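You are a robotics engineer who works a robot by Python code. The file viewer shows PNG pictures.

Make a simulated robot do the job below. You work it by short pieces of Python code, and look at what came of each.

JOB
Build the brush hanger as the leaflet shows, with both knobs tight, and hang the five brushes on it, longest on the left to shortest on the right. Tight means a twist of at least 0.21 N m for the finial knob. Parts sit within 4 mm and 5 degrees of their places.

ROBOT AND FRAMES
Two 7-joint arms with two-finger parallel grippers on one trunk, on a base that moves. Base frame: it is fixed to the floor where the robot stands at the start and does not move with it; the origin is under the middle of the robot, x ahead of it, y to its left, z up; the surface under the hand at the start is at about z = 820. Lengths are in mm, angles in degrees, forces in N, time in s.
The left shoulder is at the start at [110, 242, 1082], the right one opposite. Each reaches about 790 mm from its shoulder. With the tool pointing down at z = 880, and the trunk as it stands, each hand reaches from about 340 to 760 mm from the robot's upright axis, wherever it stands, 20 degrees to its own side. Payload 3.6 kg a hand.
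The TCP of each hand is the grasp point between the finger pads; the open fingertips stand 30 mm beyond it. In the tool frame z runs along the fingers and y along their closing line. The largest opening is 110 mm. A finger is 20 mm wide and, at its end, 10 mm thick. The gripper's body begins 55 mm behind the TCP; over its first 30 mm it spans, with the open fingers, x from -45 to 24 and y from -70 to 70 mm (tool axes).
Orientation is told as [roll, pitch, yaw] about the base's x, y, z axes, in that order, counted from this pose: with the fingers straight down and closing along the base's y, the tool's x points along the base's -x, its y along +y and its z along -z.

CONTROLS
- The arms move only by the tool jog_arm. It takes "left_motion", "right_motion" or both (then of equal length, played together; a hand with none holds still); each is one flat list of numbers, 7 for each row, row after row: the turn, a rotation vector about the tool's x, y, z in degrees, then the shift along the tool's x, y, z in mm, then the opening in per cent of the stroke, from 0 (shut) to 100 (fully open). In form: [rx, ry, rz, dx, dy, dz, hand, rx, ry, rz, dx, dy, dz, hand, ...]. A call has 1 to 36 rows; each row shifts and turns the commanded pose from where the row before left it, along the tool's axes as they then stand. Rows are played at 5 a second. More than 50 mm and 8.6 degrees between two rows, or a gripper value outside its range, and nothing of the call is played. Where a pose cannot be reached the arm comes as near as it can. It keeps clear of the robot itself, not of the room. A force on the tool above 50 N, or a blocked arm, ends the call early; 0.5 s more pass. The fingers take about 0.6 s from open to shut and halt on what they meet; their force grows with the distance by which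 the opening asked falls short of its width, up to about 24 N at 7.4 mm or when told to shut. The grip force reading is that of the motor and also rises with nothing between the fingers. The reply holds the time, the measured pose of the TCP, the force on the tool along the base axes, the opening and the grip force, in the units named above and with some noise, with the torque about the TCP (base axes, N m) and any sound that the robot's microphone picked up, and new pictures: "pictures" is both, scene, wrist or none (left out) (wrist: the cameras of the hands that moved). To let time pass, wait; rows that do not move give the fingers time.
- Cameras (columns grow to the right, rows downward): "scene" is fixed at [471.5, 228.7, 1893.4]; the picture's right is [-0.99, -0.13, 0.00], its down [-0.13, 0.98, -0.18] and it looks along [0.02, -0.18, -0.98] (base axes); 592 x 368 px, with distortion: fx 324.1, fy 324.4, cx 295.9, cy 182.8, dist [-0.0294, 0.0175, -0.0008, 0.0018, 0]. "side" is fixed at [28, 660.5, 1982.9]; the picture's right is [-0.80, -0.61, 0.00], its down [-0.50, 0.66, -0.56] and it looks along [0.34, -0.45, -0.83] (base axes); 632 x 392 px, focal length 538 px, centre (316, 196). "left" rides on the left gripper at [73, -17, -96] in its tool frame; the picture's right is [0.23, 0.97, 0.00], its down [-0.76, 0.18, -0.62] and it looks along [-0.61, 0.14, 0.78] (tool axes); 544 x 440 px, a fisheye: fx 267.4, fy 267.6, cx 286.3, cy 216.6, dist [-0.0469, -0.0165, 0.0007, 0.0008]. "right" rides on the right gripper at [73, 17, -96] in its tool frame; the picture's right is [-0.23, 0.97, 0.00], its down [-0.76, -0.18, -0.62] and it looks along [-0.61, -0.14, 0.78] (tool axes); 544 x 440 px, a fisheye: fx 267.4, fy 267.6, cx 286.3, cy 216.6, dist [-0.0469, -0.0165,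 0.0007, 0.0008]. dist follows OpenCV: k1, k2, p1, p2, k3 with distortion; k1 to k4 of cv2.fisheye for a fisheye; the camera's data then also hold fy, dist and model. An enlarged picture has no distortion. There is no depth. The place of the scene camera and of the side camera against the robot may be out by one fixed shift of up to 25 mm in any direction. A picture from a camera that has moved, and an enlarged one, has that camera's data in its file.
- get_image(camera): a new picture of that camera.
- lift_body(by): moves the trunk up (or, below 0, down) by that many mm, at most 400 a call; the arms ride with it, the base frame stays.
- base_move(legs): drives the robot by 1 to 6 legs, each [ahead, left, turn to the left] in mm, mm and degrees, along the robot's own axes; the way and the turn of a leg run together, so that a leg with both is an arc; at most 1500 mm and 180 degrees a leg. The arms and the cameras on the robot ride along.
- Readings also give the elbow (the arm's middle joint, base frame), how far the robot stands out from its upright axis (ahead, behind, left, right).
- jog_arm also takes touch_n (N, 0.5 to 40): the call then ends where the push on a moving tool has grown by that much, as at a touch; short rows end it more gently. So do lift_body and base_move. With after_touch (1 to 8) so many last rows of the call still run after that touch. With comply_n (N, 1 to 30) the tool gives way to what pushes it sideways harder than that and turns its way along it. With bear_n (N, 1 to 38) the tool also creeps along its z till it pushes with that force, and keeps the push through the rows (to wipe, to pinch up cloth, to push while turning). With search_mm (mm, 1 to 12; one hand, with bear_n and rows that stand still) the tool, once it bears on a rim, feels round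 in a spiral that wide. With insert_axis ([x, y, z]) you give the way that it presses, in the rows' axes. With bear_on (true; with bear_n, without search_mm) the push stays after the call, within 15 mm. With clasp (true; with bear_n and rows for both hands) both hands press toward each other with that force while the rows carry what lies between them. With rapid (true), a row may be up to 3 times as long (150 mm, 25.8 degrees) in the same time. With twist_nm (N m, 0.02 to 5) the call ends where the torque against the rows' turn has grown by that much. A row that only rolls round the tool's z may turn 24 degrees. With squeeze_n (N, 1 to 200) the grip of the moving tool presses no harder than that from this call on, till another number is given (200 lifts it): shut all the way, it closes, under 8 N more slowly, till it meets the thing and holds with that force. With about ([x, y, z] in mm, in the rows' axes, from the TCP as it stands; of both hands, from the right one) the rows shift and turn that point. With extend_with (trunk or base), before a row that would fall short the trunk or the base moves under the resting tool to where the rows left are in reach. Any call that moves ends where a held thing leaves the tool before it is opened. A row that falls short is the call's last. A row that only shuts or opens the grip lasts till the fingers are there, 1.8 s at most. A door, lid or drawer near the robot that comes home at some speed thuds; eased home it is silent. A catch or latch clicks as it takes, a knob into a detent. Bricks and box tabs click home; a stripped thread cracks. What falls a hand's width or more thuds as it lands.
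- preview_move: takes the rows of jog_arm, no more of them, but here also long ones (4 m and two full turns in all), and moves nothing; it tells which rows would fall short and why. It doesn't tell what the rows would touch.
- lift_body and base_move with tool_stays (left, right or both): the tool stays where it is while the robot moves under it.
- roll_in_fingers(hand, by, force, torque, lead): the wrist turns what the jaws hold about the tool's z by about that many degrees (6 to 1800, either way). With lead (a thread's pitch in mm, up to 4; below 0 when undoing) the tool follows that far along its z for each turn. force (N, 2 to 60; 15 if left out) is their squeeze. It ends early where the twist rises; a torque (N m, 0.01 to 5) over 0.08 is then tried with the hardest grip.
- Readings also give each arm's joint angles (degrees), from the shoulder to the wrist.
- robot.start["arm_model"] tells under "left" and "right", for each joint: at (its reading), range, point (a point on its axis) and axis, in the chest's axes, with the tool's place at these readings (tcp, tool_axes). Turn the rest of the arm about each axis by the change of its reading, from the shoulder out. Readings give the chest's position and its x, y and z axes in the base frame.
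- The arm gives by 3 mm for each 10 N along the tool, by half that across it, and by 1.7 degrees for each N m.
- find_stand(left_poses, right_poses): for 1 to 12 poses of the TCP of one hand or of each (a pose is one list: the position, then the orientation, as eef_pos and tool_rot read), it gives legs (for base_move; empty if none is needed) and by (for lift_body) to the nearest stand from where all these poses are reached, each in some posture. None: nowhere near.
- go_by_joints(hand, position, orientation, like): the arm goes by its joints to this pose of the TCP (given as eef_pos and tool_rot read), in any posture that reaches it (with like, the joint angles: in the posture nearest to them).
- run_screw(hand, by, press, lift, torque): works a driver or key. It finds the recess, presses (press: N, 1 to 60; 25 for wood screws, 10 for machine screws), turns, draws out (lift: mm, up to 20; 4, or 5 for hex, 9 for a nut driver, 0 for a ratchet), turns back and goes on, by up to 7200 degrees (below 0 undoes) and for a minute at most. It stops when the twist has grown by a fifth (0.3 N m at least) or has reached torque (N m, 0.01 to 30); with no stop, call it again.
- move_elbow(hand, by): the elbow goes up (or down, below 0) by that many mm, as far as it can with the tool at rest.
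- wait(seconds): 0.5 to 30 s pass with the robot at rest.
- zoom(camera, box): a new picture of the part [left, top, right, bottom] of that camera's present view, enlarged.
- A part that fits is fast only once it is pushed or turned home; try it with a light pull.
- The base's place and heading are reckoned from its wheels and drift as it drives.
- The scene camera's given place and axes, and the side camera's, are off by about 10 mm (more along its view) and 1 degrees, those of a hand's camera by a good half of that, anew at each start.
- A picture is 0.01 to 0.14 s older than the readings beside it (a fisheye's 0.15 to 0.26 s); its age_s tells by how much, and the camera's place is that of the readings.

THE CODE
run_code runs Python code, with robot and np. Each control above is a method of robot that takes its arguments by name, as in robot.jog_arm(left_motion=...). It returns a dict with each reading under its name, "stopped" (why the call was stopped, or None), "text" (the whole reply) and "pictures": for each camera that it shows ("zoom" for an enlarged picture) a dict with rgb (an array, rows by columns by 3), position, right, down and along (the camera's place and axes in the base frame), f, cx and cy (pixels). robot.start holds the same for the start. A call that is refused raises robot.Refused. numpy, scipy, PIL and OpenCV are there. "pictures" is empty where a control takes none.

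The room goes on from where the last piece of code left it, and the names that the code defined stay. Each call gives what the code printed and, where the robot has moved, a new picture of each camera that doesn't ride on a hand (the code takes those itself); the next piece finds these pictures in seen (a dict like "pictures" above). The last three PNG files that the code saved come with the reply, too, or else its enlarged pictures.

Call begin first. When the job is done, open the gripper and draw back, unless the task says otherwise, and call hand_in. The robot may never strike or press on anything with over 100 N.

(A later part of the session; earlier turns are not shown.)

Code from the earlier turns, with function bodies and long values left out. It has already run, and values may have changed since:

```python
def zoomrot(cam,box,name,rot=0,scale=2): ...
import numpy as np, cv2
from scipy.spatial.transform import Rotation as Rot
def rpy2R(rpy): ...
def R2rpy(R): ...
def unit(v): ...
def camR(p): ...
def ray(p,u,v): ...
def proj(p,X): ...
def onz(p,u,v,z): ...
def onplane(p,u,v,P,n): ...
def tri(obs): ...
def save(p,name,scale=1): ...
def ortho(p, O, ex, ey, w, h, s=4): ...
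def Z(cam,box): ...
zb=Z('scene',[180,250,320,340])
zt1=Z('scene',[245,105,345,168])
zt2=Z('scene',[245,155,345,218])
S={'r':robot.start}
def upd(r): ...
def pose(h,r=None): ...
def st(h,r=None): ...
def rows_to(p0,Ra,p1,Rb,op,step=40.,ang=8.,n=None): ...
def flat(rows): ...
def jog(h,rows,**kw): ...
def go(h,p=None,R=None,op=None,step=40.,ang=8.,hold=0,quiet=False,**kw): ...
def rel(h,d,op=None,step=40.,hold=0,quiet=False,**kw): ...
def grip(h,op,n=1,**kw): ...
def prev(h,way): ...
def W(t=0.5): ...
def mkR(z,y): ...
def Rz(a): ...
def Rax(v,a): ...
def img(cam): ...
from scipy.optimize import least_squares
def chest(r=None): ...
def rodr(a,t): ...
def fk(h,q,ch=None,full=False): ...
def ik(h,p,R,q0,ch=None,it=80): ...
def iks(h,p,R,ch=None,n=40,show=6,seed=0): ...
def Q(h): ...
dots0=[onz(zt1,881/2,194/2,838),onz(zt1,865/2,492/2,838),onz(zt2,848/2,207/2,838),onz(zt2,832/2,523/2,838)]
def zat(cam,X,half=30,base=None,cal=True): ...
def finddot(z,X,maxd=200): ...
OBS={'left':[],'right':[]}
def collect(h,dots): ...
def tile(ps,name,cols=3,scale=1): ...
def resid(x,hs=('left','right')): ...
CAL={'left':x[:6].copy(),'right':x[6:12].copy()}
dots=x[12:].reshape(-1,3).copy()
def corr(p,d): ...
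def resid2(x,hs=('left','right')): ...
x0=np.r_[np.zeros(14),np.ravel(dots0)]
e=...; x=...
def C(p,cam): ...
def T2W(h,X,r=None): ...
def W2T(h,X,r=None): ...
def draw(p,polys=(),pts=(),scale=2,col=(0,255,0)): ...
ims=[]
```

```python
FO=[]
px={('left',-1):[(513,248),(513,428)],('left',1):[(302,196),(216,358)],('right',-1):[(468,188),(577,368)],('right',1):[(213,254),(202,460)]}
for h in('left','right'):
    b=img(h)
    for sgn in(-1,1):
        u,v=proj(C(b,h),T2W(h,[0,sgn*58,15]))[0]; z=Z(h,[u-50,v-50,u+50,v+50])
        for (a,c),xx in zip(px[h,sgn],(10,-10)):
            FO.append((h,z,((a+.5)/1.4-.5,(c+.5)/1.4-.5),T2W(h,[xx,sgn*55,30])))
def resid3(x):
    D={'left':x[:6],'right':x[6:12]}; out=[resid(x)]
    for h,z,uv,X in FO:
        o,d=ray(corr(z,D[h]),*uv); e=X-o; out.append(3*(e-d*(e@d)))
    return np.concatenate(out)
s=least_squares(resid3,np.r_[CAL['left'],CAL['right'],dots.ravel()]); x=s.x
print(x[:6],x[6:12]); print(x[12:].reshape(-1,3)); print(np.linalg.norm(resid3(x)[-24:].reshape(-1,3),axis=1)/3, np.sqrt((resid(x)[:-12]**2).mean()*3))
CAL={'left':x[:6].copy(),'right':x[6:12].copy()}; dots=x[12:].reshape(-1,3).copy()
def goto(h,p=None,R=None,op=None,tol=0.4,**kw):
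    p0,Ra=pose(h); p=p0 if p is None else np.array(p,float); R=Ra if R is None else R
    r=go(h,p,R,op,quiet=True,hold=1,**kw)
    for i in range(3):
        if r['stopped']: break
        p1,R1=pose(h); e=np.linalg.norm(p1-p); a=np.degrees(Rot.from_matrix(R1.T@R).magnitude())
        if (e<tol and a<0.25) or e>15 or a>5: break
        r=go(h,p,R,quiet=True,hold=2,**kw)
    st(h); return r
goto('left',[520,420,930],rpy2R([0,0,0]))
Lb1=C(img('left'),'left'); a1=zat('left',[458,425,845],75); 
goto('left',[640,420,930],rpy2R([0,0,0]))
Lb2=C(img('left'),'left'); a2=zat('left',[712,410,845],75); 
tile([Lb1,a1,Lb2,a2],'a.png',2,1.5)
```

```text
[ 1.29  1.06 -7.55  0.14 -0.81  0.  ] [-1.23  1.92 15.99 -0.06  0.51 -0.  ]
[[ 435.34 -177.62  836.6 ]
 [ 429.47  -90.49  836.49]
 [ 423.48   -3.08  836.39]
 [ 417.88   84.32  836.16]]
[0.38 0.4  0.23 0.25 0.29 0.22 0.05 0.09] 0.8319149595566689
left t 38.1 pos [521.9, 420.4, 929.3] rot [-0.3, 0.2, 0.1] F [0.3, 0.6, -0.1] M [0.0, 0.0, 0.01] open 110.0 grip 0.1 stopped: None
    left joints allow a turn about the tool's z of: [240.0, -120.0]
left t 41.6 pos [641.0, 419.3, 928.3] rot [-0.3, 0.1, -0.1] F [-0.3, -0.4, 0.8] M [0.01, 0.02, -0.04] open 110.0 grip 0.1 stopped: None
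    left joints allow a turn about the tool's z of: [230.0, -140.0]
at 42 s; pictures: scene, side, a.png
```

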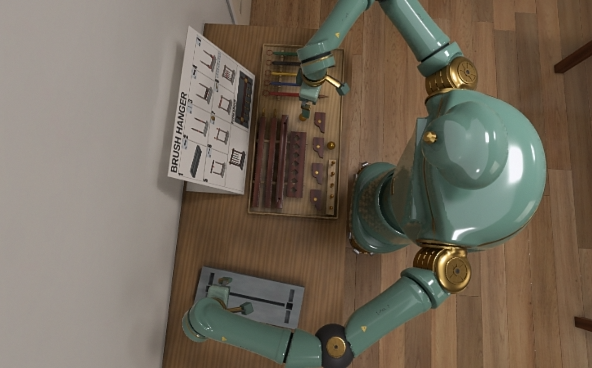

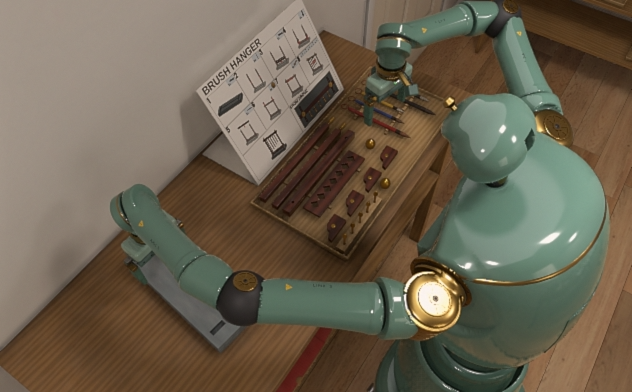

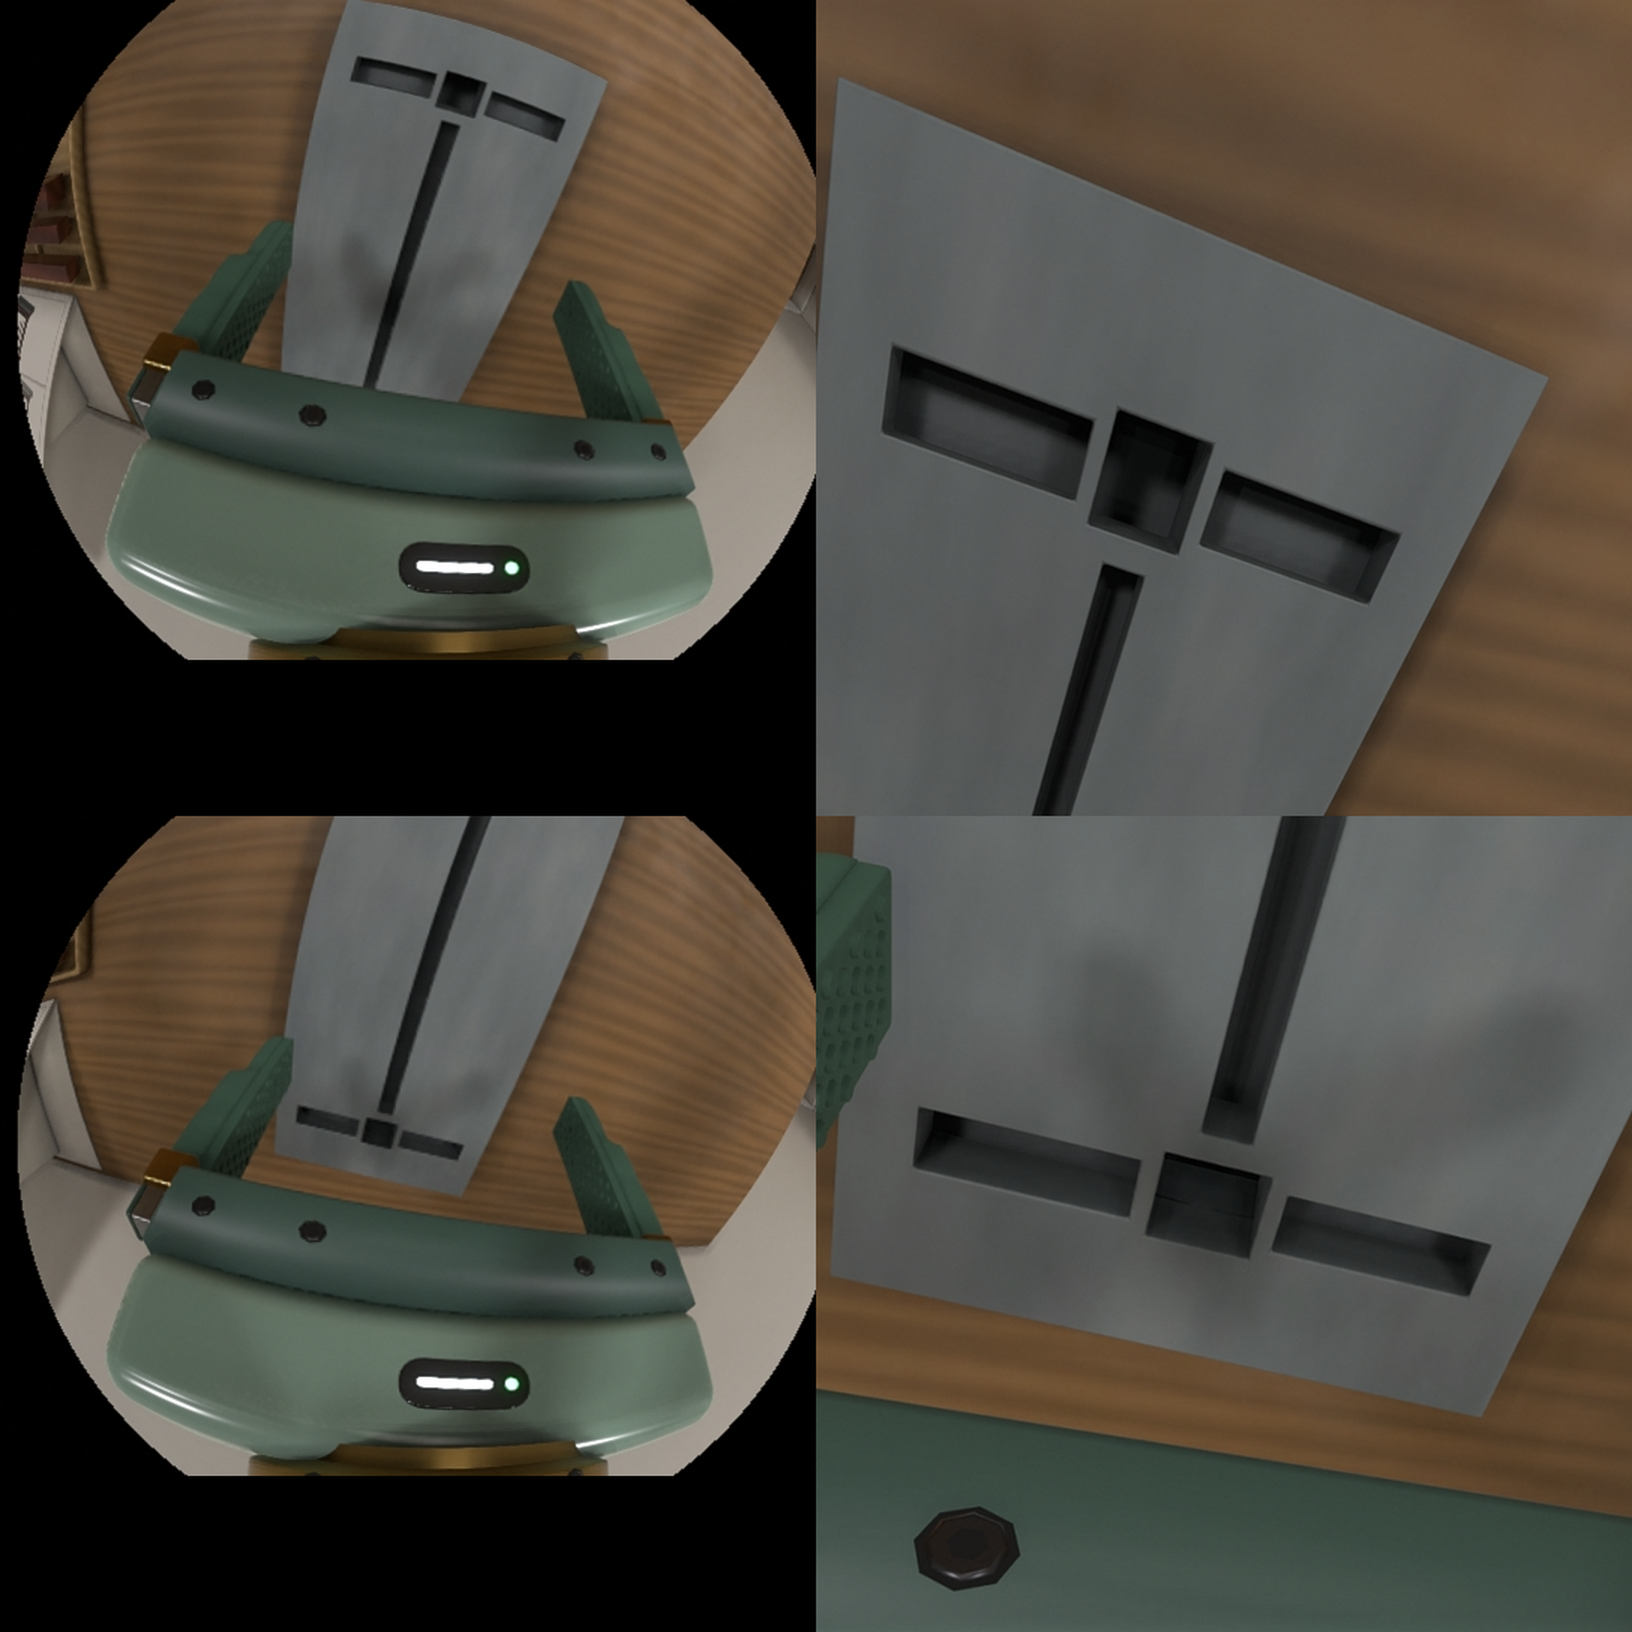

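```python
print(S['r']['text'])
def P_(h): return np.array(S['r'][h+'_eef_pos'])
for d in ([0,0,0],[0,0,0],[0,0,2],[0,0,0],[-1,0,0],[-1,0,0],[1,0,0],[1,0,0],[0,1,0],[0,-1,0],[0,0,10],[0,0,-10]):
    a=P_('left'); rel('left',d,quiet=True,hold=2); b=P_('left'); W(0.5); print(d,b-a,P_('left')-a,S['r']['left_tool_rot'],S['r']['chest position'])
```

```text
time: 41.6
left_eef_pos: [641.0, 419.3, 928.3]
left_tool_rot: [-0.3, 0.1, -0.1]
left_contact_force: [-0.3, -0.4, 0.8]
left_mean force: [-0.33, 0.16, -0.01]
left_moment: [0.01, 0.02, -0.04]
left_opening: 110.0
left_grip_force: 0.1
left_joint angles: [118.6, 42.9, -112.4, 54.0, 138.7, -104.1, 41.1]
left_elbow: [351.0, 432.9, 1130.5]
right_eef_pos: [469.3, -196.8, 999.1]
right_tool_rot: [-0.2, 0.4, -10.0]
right_contact_force: [-0.1, -0.1, 0.2]
right_mean force: [-0.1, -0.19, -0.28]
right_moment: [0.01, -0.02, -0.01]
right_opening: 110.0
right_grip_force: 0.0
right_joint angles: [124.1, 46.8, -93.6, 113.4, -112.1, 116.4, -142.1]
right_elbow: [328.8, -447.3, 1160.7]
left joints allow a turn about the tool's z of: [230.0, -140.0]
trunk travel left (down, up): [-200.0, 563.0]
robot x, y, heading: [-0.3, 4.7, -0.0]
stands out: [700.0, 270.0, 506.0, 513.0]
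chest position: [90.6, 0.1, 1086.9]
chest axes: [[0.9679, 0.0, -0.2515], [0.0, 1.0, -0.0002], [0.2515, 0.0002, 0.9679]]
[0, 0, 0] [0.1 0.  0. ] [0.1 0.  0. ] [-0.3, 0.1, -0.1] [90.7, 0.0, 1086.9]
[0, 0, 0] [0. 0. 0.] [0. 0. 0.] [-0.3, 0.1, -0.1] [90.7, 0.0, 1086.9]
[0, 0, 2] [ 0.8 -0.7  2.6] [ 0.8 -0.6  2.6] [-0.3, 0.1, -0.1] [90.7, 0.0, 1086.9]
[0, 0, 0] [ 0.   0.  -0.1] [ 0.   0.  -0.1] [-0.3, 0.1, -0.1] [90.7, 0.0, 1086.9]
[-1, 0, 0] [-1.5 -0.6  0. ] [-1.5 -0.5  0. ] [-0.3, 0.1, 0.0] [90.7, 0.0, 1086.9]
[-1, 0, 0] [-2.1  0.3 -0.2] [-2.1  0.3 -0.2] [-0.3, 0.1, 0.0] [90.7, 0.0, 1086.9]
[1, 0, 0] [1.  2.2 0.1] [1.  2.2 0.1] [-0.3, 0.1, -0.1] [90.7, 0.0, 1086.9]
[1, 0, 0] [ 2.2 -1.8  0.8] [ 2.2 -1.7  0.8] [-0.3, 0.1, -0.1] [90.7, 0.0, 1086.9]
[0, 1, 0] [-0.8  0.1 -0.5] [-0.8  0.2 -0.5] [-0.3, 0.1, -0.1] [90.7, 0.0, 1086.9]
[0, -1, 0] [ 0.3  0.7 -0.4] [ 0.3  0.7 -0.4] [-0.3, 0.1, -0.1] [90.7, 0.0, 1086.9]
[0, 0, 10] [-0.6 -1.1 10.1] [-0.7 -1.2 10.1] [-0.3, 0.1, -0.1] [90.8, 0.0, 1086.9]
[0, 0, -10] [ -0.3   0.7 -10.6] [ -0.2   0.8 -10.5] [-0.3, 0.1, -0.1] [90.7, -0.1, 1086.9]
at 56 s; pictures: scene, side
```

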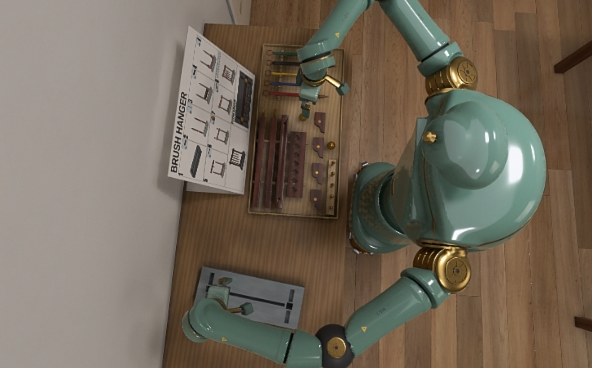

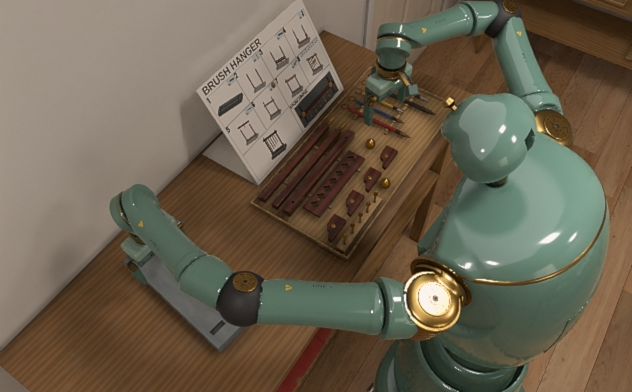

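```python
def gray(a): return cv2.cvtColor(a,cv2.COLOR_RGB2GRAY).astype(np.float32)
def shift(a,b):
    wm=np.eye(2,3,dtype=np.float32)
    cc,wm=cv2.findTransformECC(cv2.GaussianBlur(gray(a),(0,0),2),cv2.GaussianBlur(gray(b),(0,0),2),wm,cv2.MOTION_TRANSLATION,(3,100,1e-6),None,5)
    return wm[:,2]
O=np.array([712,410,850.])
def snap(): 
    z=zat('left',O,45); return ortho(z,O,[1,0,0],[0,1,0],40,70,4)
ref=snap(); pref=P_('left'); cmd=np.zeros(3)
for d in ([-1,0,0],[-1,0,0],[1,0,0],[1,0,0],[0,1,0],[0,-1,0],[0,.1,0],[0,-.1,0],[0,.1,0],[0,-.1,0]):
    rel('left',d,quiet=True,hold=2); W(0.5); cmd+=d
    print(d,'cmd',cmd,'read',P_('left')-pref,'apparent shift of socket',shift(ref,snap())/4,Q('left'))
```

```text
[-1, 0, 0] cmd [-1.  0.  0.] read [-0.5 -0.1  0. ] apparent shift of socket [-0.95 -0.77] [ 118.6   43.3 -111.8   54.4  138.5 -104.6   41.5]
[-1, 0, 0] cmd [-2.  0.  0.] read [-2.4  1.   0.2] apparent shift of socket [0.27 0.05] [ 118.7   43.4 -111.8   54.6  138.4 -104.6   41.5]
[1, 0, 0] cmd [-1.  0.  0.] read [-0.8  1.6  0.5] apparent shift of socket [-0.01  0.18] [ 118.7   43.4 -111.7   54.4  138.5 -104.7   41.5]
[1, 0, 0] cmd [0. 0. 0.] read [1.2 0.6 1.9] apparent shift of socket [0.08 0.14] [ 118.6   43.  -111.7   53.7  138.7 -104.9   41.3]
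[0, 1, 0] cmd [0. 1. 0.] read [1.7 1.6 1.2] apparent shift of socket [-0.22 -0.18] [ 118.5   42.9 -111.6   53.4  138.6 -104.9   41. ]
[0, -1, 0] cmd [0. 0. 0.] read [0.9 1.  1.9] apparent shift of socket [ 0.94 -0.15] [ 118.5   43.  -111.6   53.6  138.6 -104.9   41.3]
[0, 0.1, 0] cmd [0.  0.1 0. ] read [0.9 1.  1.9] apparent shift of socket [ 0.96 -0.11] [ 118.5   43.  -111.6   53.6  138.6 -104.9   41.3]
[0, -0.1, 0] cmd [0. 0. 0.] read [0.9 1.  1.9] apparent shift of socket [ 0.97 -0.12] [ 118.5   43.  -111.6   53.6  138.6 -104.9   41.3]
[0, 0.1, 0] cmd [0.  0.1 0. ] read [0.9 1.  1.9] apparent shift of socket [ 0.97 -0.13] [ 118.5   43.  -111.6   53.6  138.6 -104.9   41.3]
[0, -0.1, 0] cmd [0. 0. 0.] read [0.9 1.  1.9] apparent shift of socket [ 0.97 -0.13] [ 118.5   43.  -111.6   53.6  138.6 -104.9   41.3]
at 68 s; pictures: scene, side, 214_zoom.png, 218_zoom.png, 222_zoom.png
```

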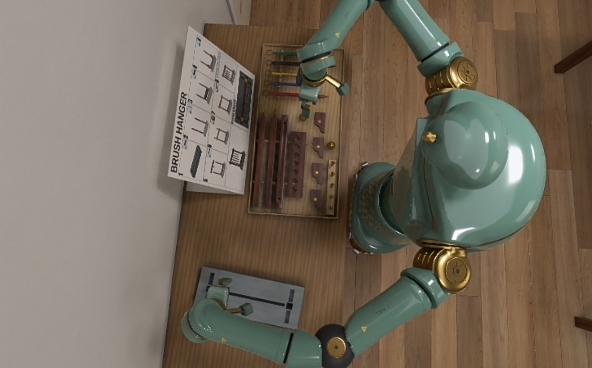

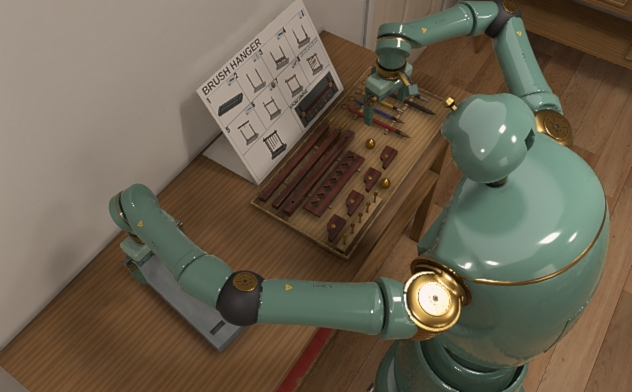

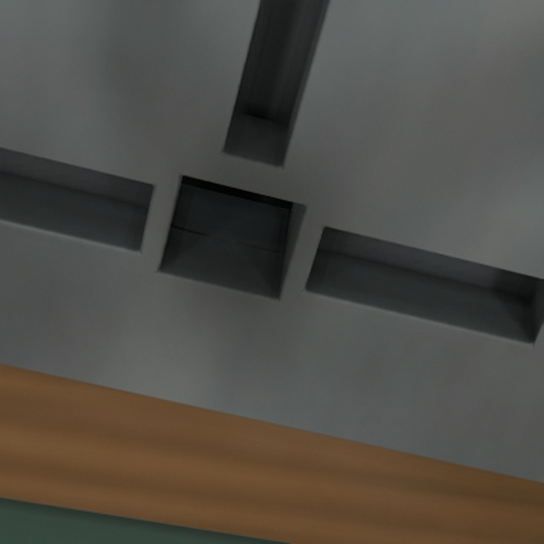

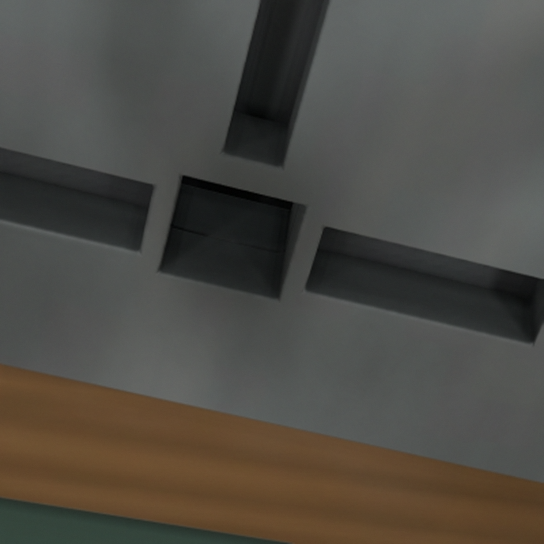

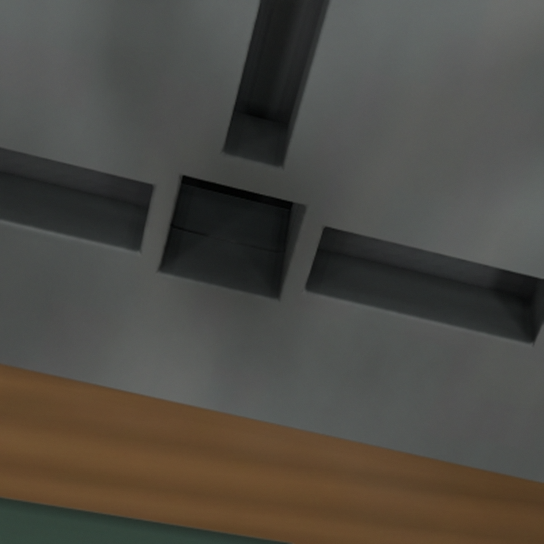

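```python
def goto(h,p=None,R=None,op=None,tol=1.6,quiet=False,**kw):
    p0,Ra=pose(h); p=p0 if p is None else np.array(p,float); R=Ra if R is None else R
    r=go(h,p,R,op,quiet=True,hold=2,**kw)
    for i in range(2):
        if r['stopped']: break
        p1,R1=pose(h); e=np.linalg.norm(p1-p); a=np.degrees(Rot.from_matrix(R1.T@R).magnitude())
        if (e<tol and a<0.4) or e>15 or a>5: break
        r=go(h,p,R,quiet=True,hold=2,**kw)
    if not quiet: st(h)
    return r
goto('left',[690,400,930],rpy2R([0,0,-60])); a3=zat('left',[712,410,850],75)
goto('left',[480,410,930],rpy2R([0,0,-90])); a4=zat('left',[458,425,850],75)
tile([a3,a4],'a.png',2,1.5)
```

```text
left t 71.6 pos [689.1, 398.8, 929.5] rot [0.1, 0.0, -59.8] F [-0.1, 0.3, 0.1] M [-0.02, -0.01, -0.03] open 110.0 grip 0.1 stopped: None
    left joints allow a turn about the tool's z of: [140.0, -210.0]
left t 74.0 pos [479.8, 411.4, 929.9] rot [0.0, -0.2, -89.9] F [0.5, -0.7, -0.4] M [0.03, 0.01, 0.01] open 110.0 grip 0.1 stopped: None
    left joints allow a turn about the tool's z of: [150.0, -200.0]
at 74 s; pictures: scene, side, a.png
```

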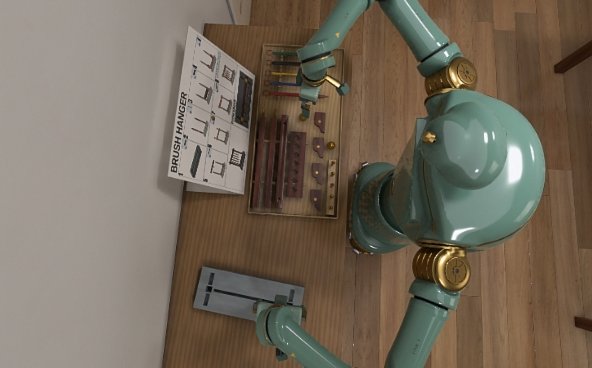

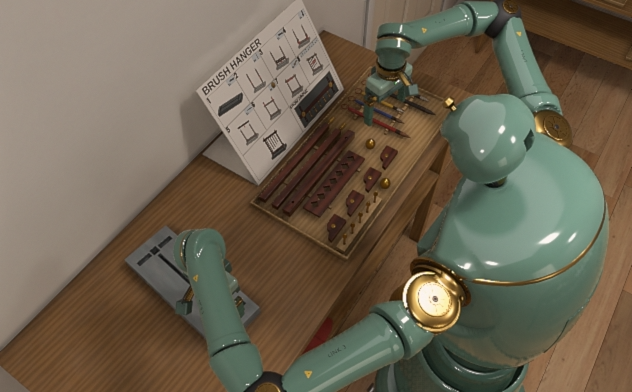

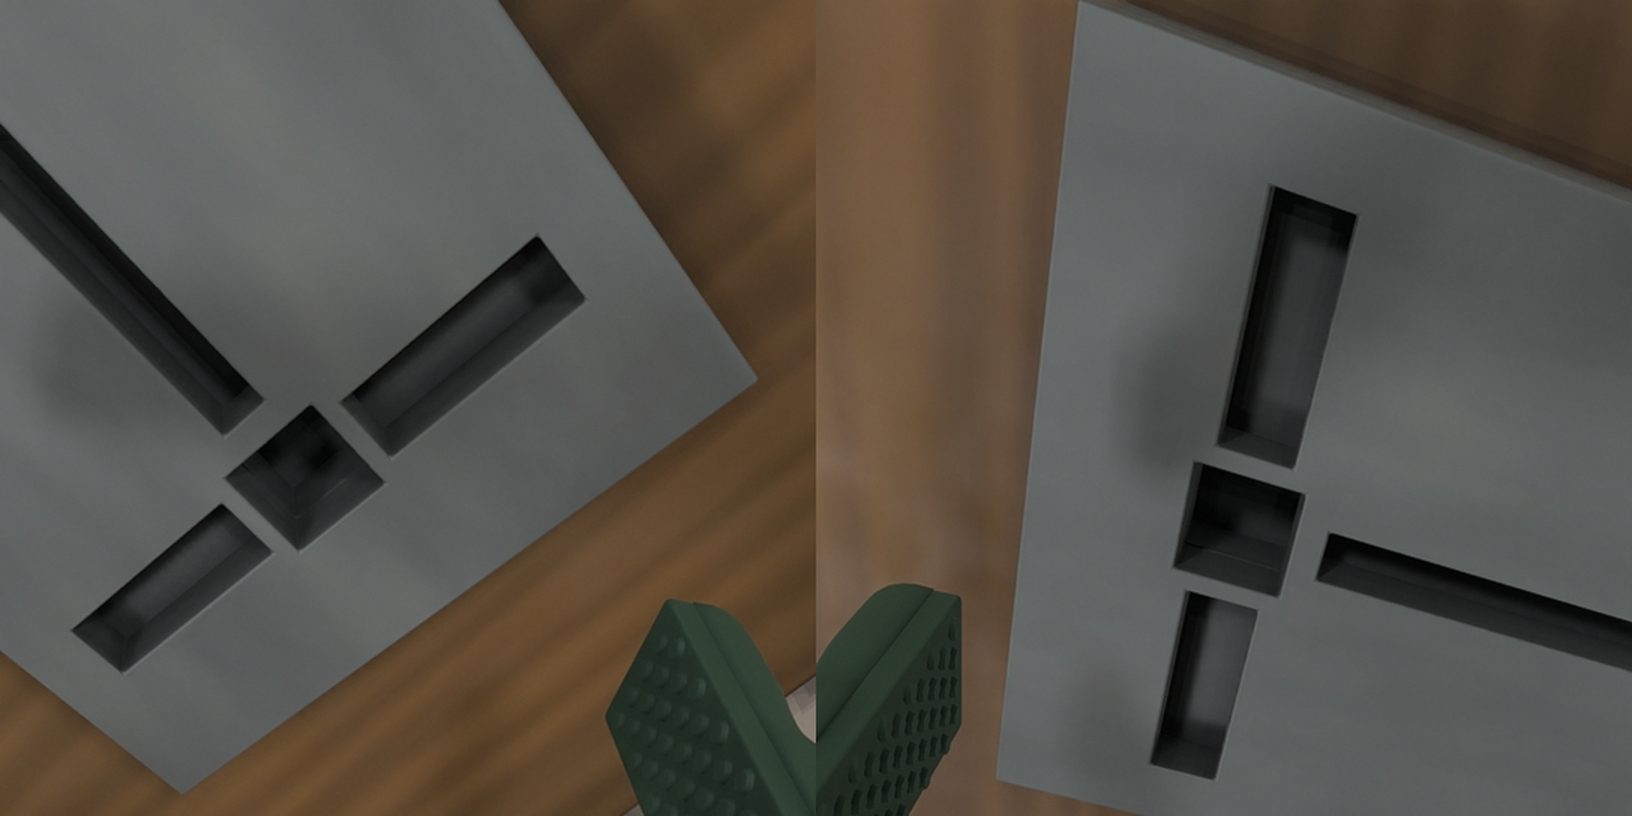

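```python
def tp(u,v,ox=0,oy=0,s=1.5): return ((u-ox+.5)/s-.5,(v-oy+.5)/s-.5)
# base frame: a along length (+x), b across (+y). params: cx,cy,z,yaw, D(socket half dist), s(half), bw(half), b0,b1, L(half slot), lw, HL,HW
def bpt(x,kind,sa,i,j):
    cx,cy,z,yaw,D,s,bw,b0,b1,L,lw,HL,HW=x
    if kind=='sq': a,b=sa*D+i*s,j*s
    if kind=='in': a,b=sa*D+i*bw,j*b0
    if kind=='out': a,b=sa*D+i*bw,j*b1
    if kind=='ls': a,b=sa*L,j*lw
    if kind=='c': a,b=sa*HL,j*HW
    return np.array([cx,cy,z])+Rz(yaw)@[a,b,0]
ob=[]
def add(p,off,sa,lst):
    for k,i,j,u,v in lst: ob.append((p,tp(u,v,*off),k,sa,i,j))
add(a1,(816,0),-1,[('c',0,-1,839,78),('c',0,1,1548,378),('sq',-1,-1,1117,407),('sq',-1,1,1215,443),('sq',1,1,1178,555),('sq',1,-1,1088,523),('out',-1,-1,892,343),('in',-1,-1,1095,419),('in',1,-1,1076,501),('out',1,-1,882,432),('in',-1,1,1225,468),('out',-1,1,1401,533),('out',1,1,1369,604),('in',1,1,1199,545),('ls',0,-1,1102,563),('ls',0,1,1145,576)])
add(a2,(816,816),1,[('c',0,-1,831,1274),('c',0,1,1481,1417),('sq',-1,-1,1164,1151),('sq',-1,1,1272,1176),('sq',1,1,1251,1259),('sq',1,-1,1145,1235),('out',-1,-1,918,1106),('in',-1,-1,1141,1160),('in',1,-1,1131,1218),('out',1,-1,913,1167),('in',-1,1,1288,1196),('out',-1,1,1492,1245),('out',1,1,1470,1297),('in',1,1,1271,1250),('ls',0,-1,1202,1134),('ls',0,1,1254,1145)])
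add(a3,(0,0),1,[('c',0,-1,183,794),('c',0,1,758,379),('sq',-1,-1,224,477),('sq',-1,1,311,403),('sq',1,1,386,482),('sq',1,-1,299,551),('out',-1,-1,71,630),('in',-1,-1,223,503),('in',1,-1,274,552),('out',1,-1,123,673),('in',-1,1,341,402),('out',-1,1,538,234),('out',1,1,587,299),('in',1,1,391,458),('ls',0,-1,225,436),('ls',0,1,264,400)])
add(a4,(816,0),-1,[('c',0,-1,997,779),('sq',-1,-1,1172,568),('sq',-1,1,1195,460),('sq',1,1,1306,493),('sq',1,-1,1281,597),('out',-1,-1,1149,764),('in',-1,-1,1185,590),('in',1,-1,1258,609),('out',1,-1,1216,780),('in',-1,1,1216,445),('out',-1,1,1270,184),('out',1,1,1358,213),('in',1,1,1294,469),('ls',0,-1,1315,580),('ls',0,1,1329,532)])
def rb(x):
    out=[]
    for p,uv,k,sa,i,j in ob:
        o,d=ray(p,*uv); e=bpt(x,k,sa,i,j)-o; out.append(e-d*(e@d))
    return np.concatenate(out)
s=least_squares(rb,[585,418,850,-4,127,10,7,13,50,112,5,162,62]); BX=s.x.copy(); print(BX, np.sqrt((s.fun**2).mean()*3))
e=s.fun.reshape(-1,3); print(e[:16].mean(0),e[16:32].mean(0),e[32:48].mean(0),e[48:].mean(0))
BC=BX[:3].copy(); BYAW=BX[3]; RB=Rz(BYAW)
def B(a,b=0,c=0): return BC+RB@[a,b,c]
print(B(-BX[4]),B(BX[4]))
# calibrate scene cam
sob=[(zt1,(881/2,194/2),dots[0]),(zt1,(865/2,492/2),dots[1]),(zt2,(848/2,207/2),dots[2]),(zt2,(832/2,523/2),dots[3])]
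for (u,v),(k,sa,i,j) in zip([(208,136),(1041,309),(978,654),(126,474),(239,292),(288,301),(276,353),(228,344),(898,430),(946,438),(938,491),(889,482)],[('c',1,0,-1),('c',-1,0,-1),('c',-1,0,1),('c',1,0,1),('sq',1,1,-1),('sq',1,-1,-1),('sq',1,-1,1),('sq',1,1,1),('sq',-1,1,-1),('sq',-1,-1,-1),('sq',-1,-1,1),('sq',-1,1,1)]):
    sob.append((zb,tp(u,v,0,0,2),bpt(BX,k,sa,i,j)))
def rs_(d):
    out=[]
    for p,uv,X in sob:
        o,dd=ray(corr(p,d),*uv); e=X-o; out.append(e-dd*(e@dd))
    return np.r_[np.concatenate(out),d[:3]/30,d[3:]/2]
s=least_squares(rs_,np.zeros(6)); CAL['scene']=s.x; print(s.x,np.linalg.norm(s.fun[:-6].reshape(-1,3),axis=1))
```

```text
[580.36 410.44 852.95  -3.68 124.13   9.17   6.28  12.37  48.55 109.74   4.28 158.21  60.65] 0.9708177176567756
[-0.02  0.07 -0.  ] [ 0.71 -0.98  0.53] [-0.71  0.95 -0.55] [ 0.02 -0.04  0.03]
[456.49 418.4  852.95] [704.24 402.48 852.95]
[ 0.24  5.78 21.51  0.19  0.49 -0.35] [0.95 0.27 0.79 1.33 0.85 0.35 0.79 0.14 0.32 0.56 0.18 0.29 0.26 0.6  0.33 0.54]
at 74 s; pictures: none, as the robot has not moved
```

```python
goto('right',[470,-330,1020],rpy2R([0,0,-10]))
goto('left',[480,330,1000],rpy2R([0,0,-90]))
goto('left',[565,130,940],rpy2R([0,0,-86.2]))
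b1=zat('left',[570,100,845],70); b1f=C(img('left'),'left'); b1b=zat('left',[500,70,845],50)
goto('left',[480,90,940],rpy2R([0,0,3.8]))
b2=zat('left',[570,100,845],70); b2f=C(img('left'),'left'); b2b=zat('left',[500,70,845],50)
tile([b1,b2,b1b,b2b],'a.png',2,1.5)
```

```text
right t 76.1 pos [471.2, -330.2, 1019.7] rot [-0.2, -0.1, -9.9] F [-0.4, -0.3, -0.7] M [-0.02, -0.03, -0.02] open 110.0 grip 0.0 stopped: None
    right joints allow a turn about the tool's z of: [360.0, 0.0]
left t 78.7 pos [477.7, 328.9, 1001.5] rot [0.0, -0.2, -89.9] F [0.9, -0.2, 0.0] M [0.03, 0.02, -0.01] open 110.0 grip 0.0 stopped: None
    left joints allow a turn about the tool's z of: [200.0, -190.0]
left t 81.8 pos [565.5, 127.1, 941.2] rot [0.1, -0.1, -86.3] F [-0.5, 0.7, -0.2] M [0.02, -0.01, 0.0] open 110.0 grip 0.1 stopped: None
    left joints allow a turn about the tool's z of: [210.0, -200.0]
left t 85.4 pos [478.7, 89.8, 940.0] rot [-0.1, -0.1, 3.9] F [0.3, 0.0, -0.4] M [-0.03, -0.02, 0.02] open 110.0 grip 0.0 stopped: None
    left joints allow a turn about the tool's z of: [320.0, -100.0]
at 85 s; pictures: scene, side, a.png
```

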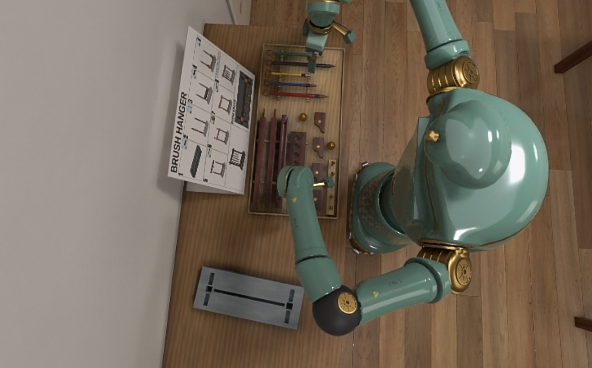

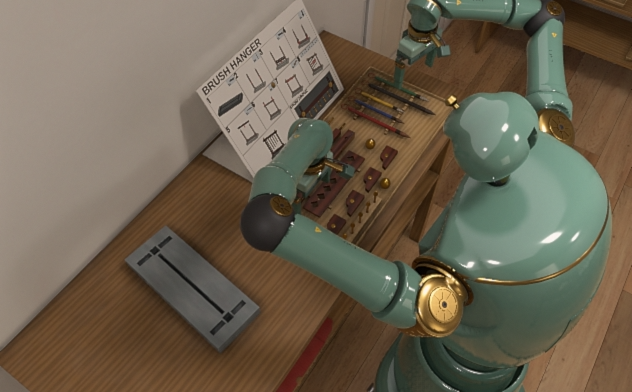

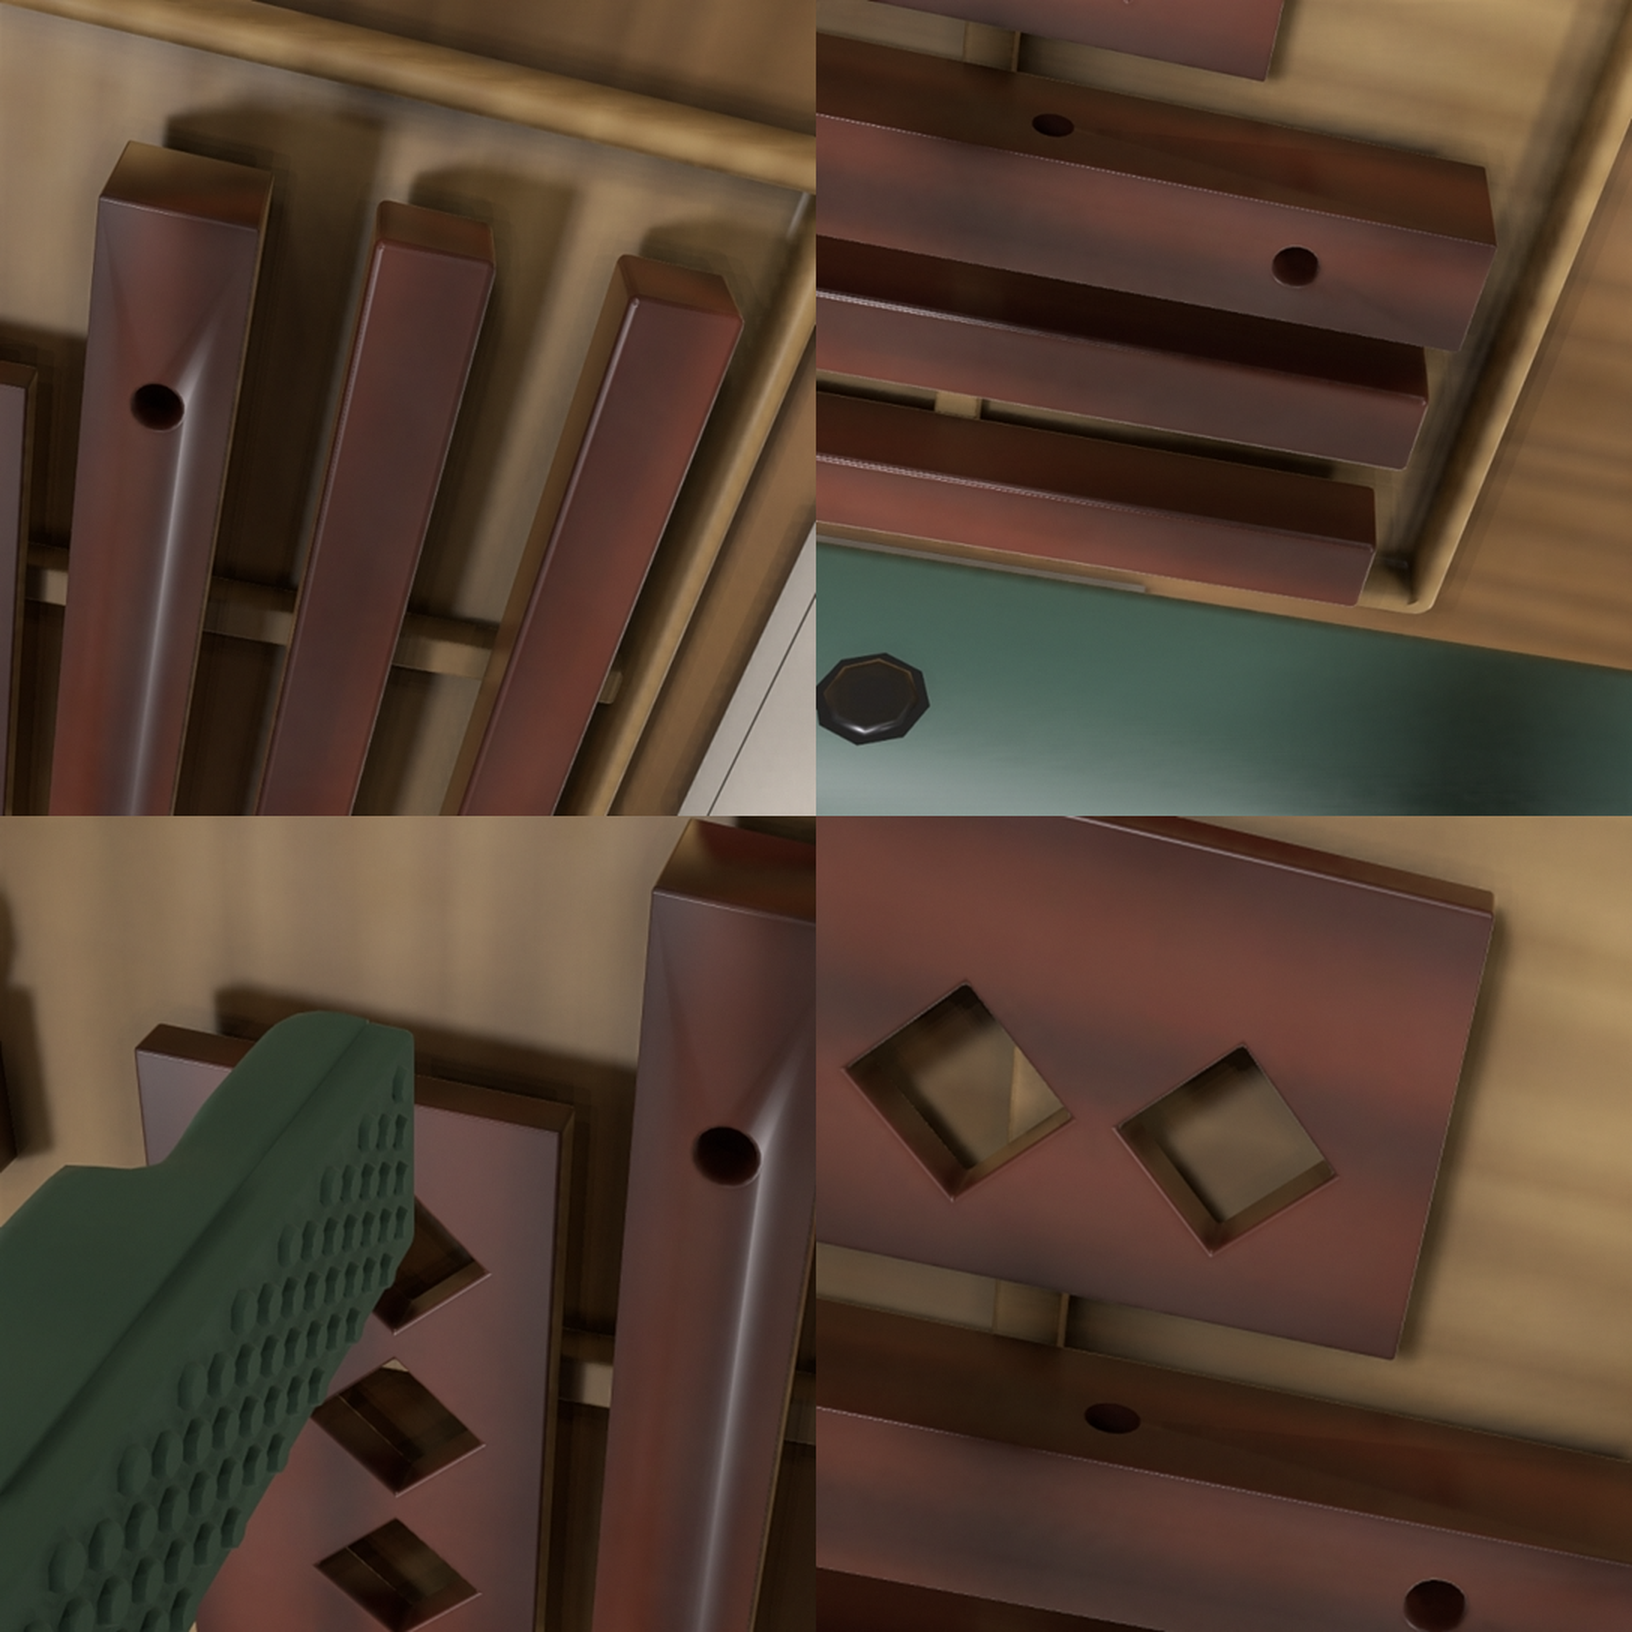

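```python
def T(nm,*obs):
    X,e=tri([(p,*uv) for p,uv in obs]); print(nm,X,np.round(e,1)); return X
T('beam top -x',(b1,tp(99,197)),(b2,tp(1497,245,816)))
T('beam top +x',(b1,tp(260,231)),(b2,tp(1462,351,816)))
T('beam bot -x',(b1,tp(128,141)),(b2,tp(1484,168,816)))
T('beam hole',(b1,tp(157,406)),(b2,tp(1295,266,816)))
T('post1 top -x',(b1,tp(376,243)),(b2,tp(1428,402,816)))
T('post1 top +x',(b1,tp(496,268)),(b2,tp(1407,470,816)))
T('post2 top -x',(b1,tp(632,298)),(b2,tp(1376,546,816)))
T('post2 top +x',(b1,tp(744,321)),(b2,tp(1355,606,816)))
T('post2 bot -x',(b1,tp(620,253)),(b2,tp(1375,487,816)))
T('panel top -x',(b1b,tp(135,1048,0,816)),(b2b,tp(1494,915,816,816)))
T('panel bot -x',(b1b,tp(159,1023,0,816)),(b2b,tp(1494,892,816,816)))
T('panel top +x',(b1b,tp(560,1134,0,816)),(b2b,tp(1395,1359,816,816)))
T('tray corner',(b2,tp(1420,612,816)),(C(zt2,'scene'),tp(38,684,0,0,2)))
goto('left',[430,330,1000],rpy2R([0,0,0]))
zs1=C(Z('scene',[240,100,350,168]),'scene'); zs2=C(Z('scene',[240,152,350,220]),'scene'); zs3=C(Z('scene',[245,40,355,108]),'scene')
TY=3.8; RT=Rz(TY)
def grid(im,O,ex,ey,w,h,s,stepmm=10,lab=(0,1)):
    im=im.copy(); H,Wd=im.shape[:2]
    for k in np.arange(-np.floor(w/2/stepmm),np.floor(w/2/stepmm)+1):
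        u=int(round(w*s/2+k*stepmm*s)); cv2.line(im,(u,0),(u,8),(0,255,0),1); cv2.line(im,(u,H-8),(u,H),(0,255,0),1)
        if k%2==0: cv2.putText(im,'%d'%(k*stepmm),(u-10,20),0,0.4,(0,255,0),1)
    for k in np.arange(-np.floor(h/2/stepmm),np.floor(h/2/stepmm)+1):
        v=int(round(h*s/2+k*stepmm*s)); cv2.line(im,(0,v),(8,v),(0,255,0),1)
        if k%2==0: cv2.putText(im,'%d'%(k*stepmm),(10,v+4),0,0.4,(0,255,0),1)
    return im
TO=np.array([500,0,0.])
def Tr(a,b,z): return TO+RT@[a,b,0]+[0,0,z]
def toT(X): return RT.T@(np.array(X)-TO)
im=np.vstack([ortho(zs1,Tr(0,-120,850),RT[:,0],RT[:,1],320,200,4),ortho(zs2,Tr(0,60,850),RT[:,0],RT[:,1],320,160,4)])
save(im,'a.png')
```

```text
beam top -x [518.35 128.97 856.06] [0.3 0.3]
beam top +x [539.83 130.78 856.05] [0.6 0.6]
beam bot -x [518.44 128.97 833.06] [0.1 0.1]
beam hole [531.13 100.39 855.93] [0.1 0.1]
post1 top -x [556.03 131.17 850.28] [0.2 0.2]
post1 top +x [573.1  132.71 849.89] [0.6 0.6]
post2 top -x [593.61 133.67 849.44] [0.3 0.3]
post2 top +x [610.68 134.94 849.5 ] [0.2 0.2]
post2 bot -x [593.55 133.89 833.26] [0.2 0.2]
panel top -x [458.84  85.69 840.62] [0.3 0.3]
panel bot -x [458.72  85.64 833.12] [0.3 0.3]
panel top +x [509.63  89.01 840.57] [0.4 0.4]
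tray corner [625.98 155.97 832.2 ] [1.4 1.4]
left t 88.7 pos [429.0, 330.9, 999.8] rot [-0.2, 0.0, -0.1] F [-0.5, 0.0, 0.0] M [-0.01, -0.01, 0.0] open 110.0 grip 0.0 stopped: None
    left joints allow a turn about the tool's z of: [290.0, -100.0]
at 89 s; pictures: scene, side, a.png
```

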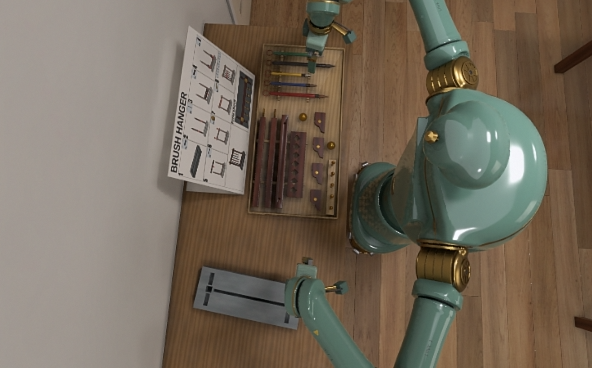

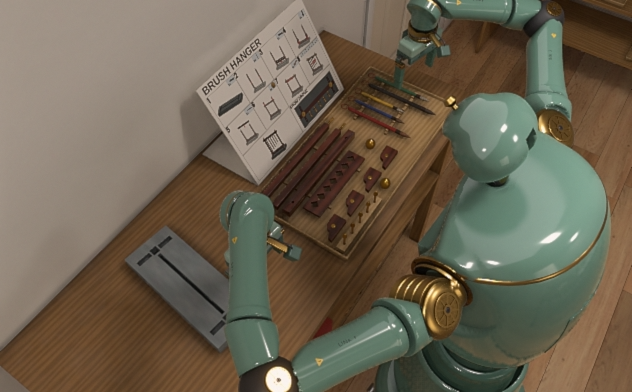

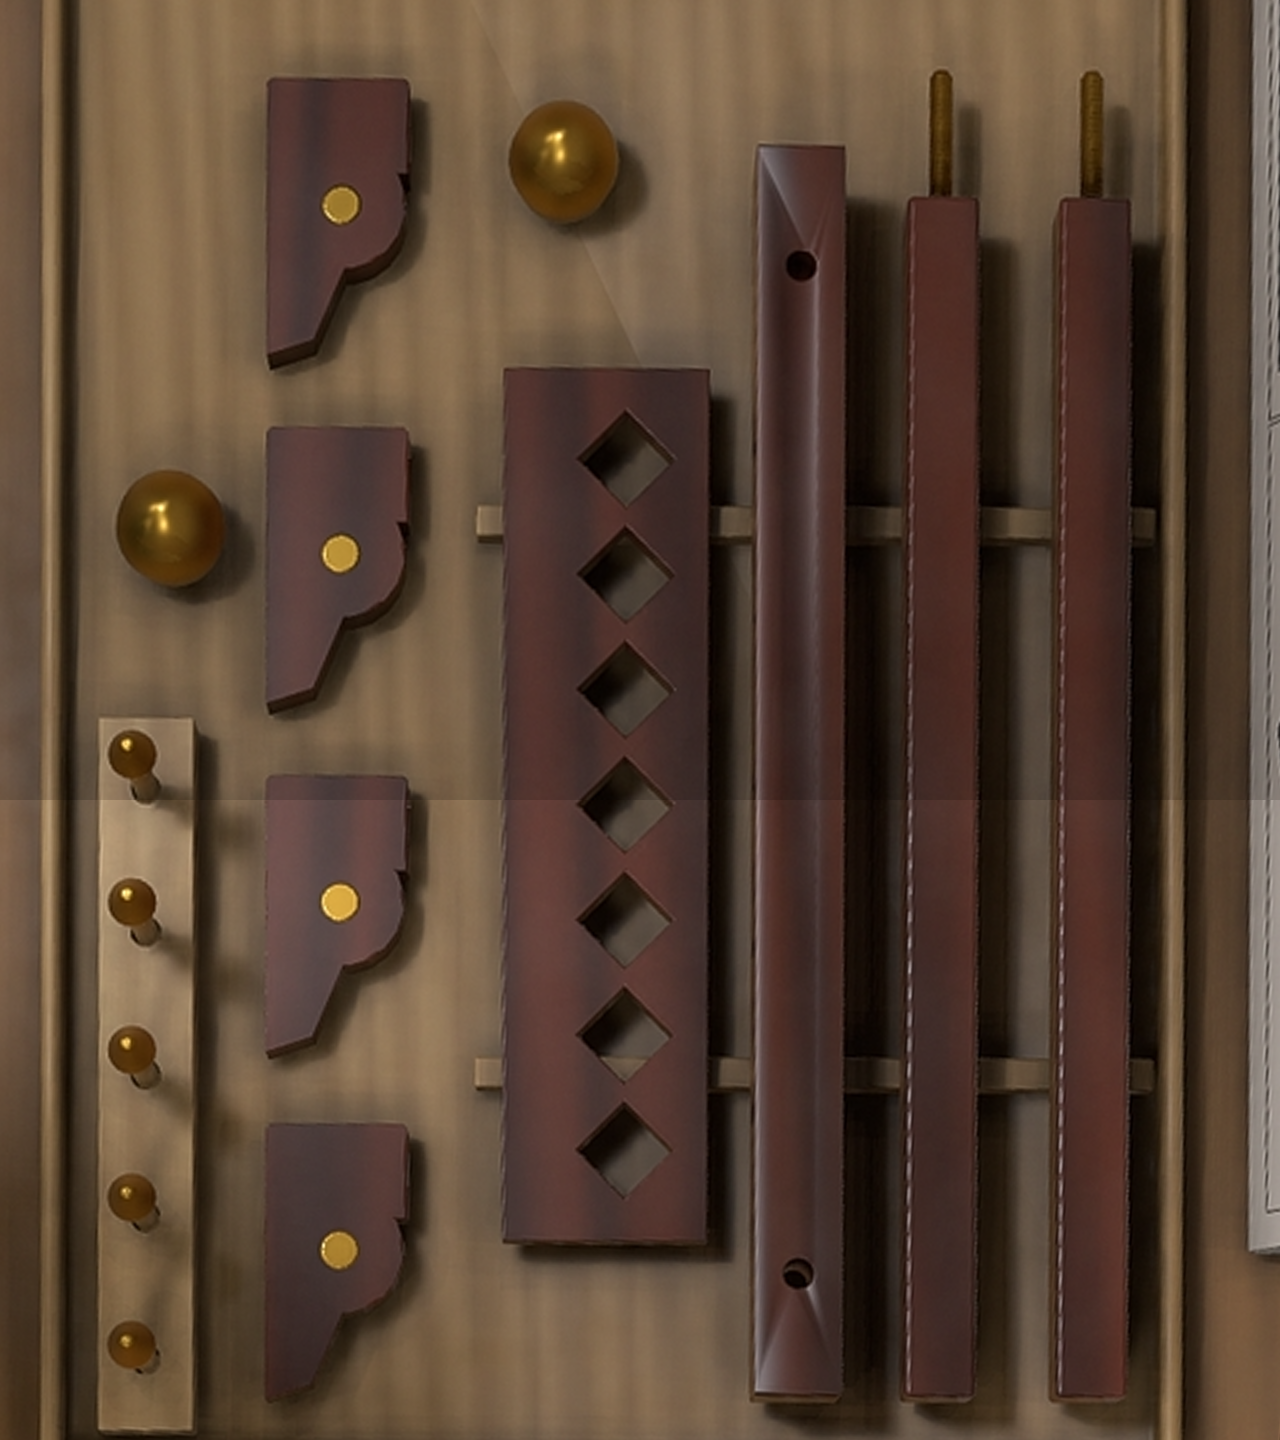

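```python
print('peg hole',onplane(b2,*tp(1053,125,816),[518.4,129,850],RT[:,0]),onplane(b2b,*tp(1112,1418,816,816),[518.4,129,850],RT[:,0]))
print([onplane(b2b,*tp(u,v,816,816),[518.4,129,850],RT[:,0]) for u,v in ((1085,1415),(1140,1422),(1112,1403),(1112,1434))])
Rl=mkR([1,-0.1,0.05],[0,1,0]); print(R2rpy(Rl))
way=[([500,150,1000],rpy2R([0,-30,0])),([560,10,990],rpy2R([0,-65,0]))]
prev('left',way)
```

```text
peg hole [523.03  59.34 846.23] [523.03  59.35 846.33]
[array([523.23,  56.33, 846.83]), array([522.81,  62.54, 845.99]), array([523.06,  58.84, 843.03]), array([522.99,  59.88, 849.76])]
[ 174.3   -87.14 -180.  ]
every row is in reach
at 89 s; pictures: scene, side
```

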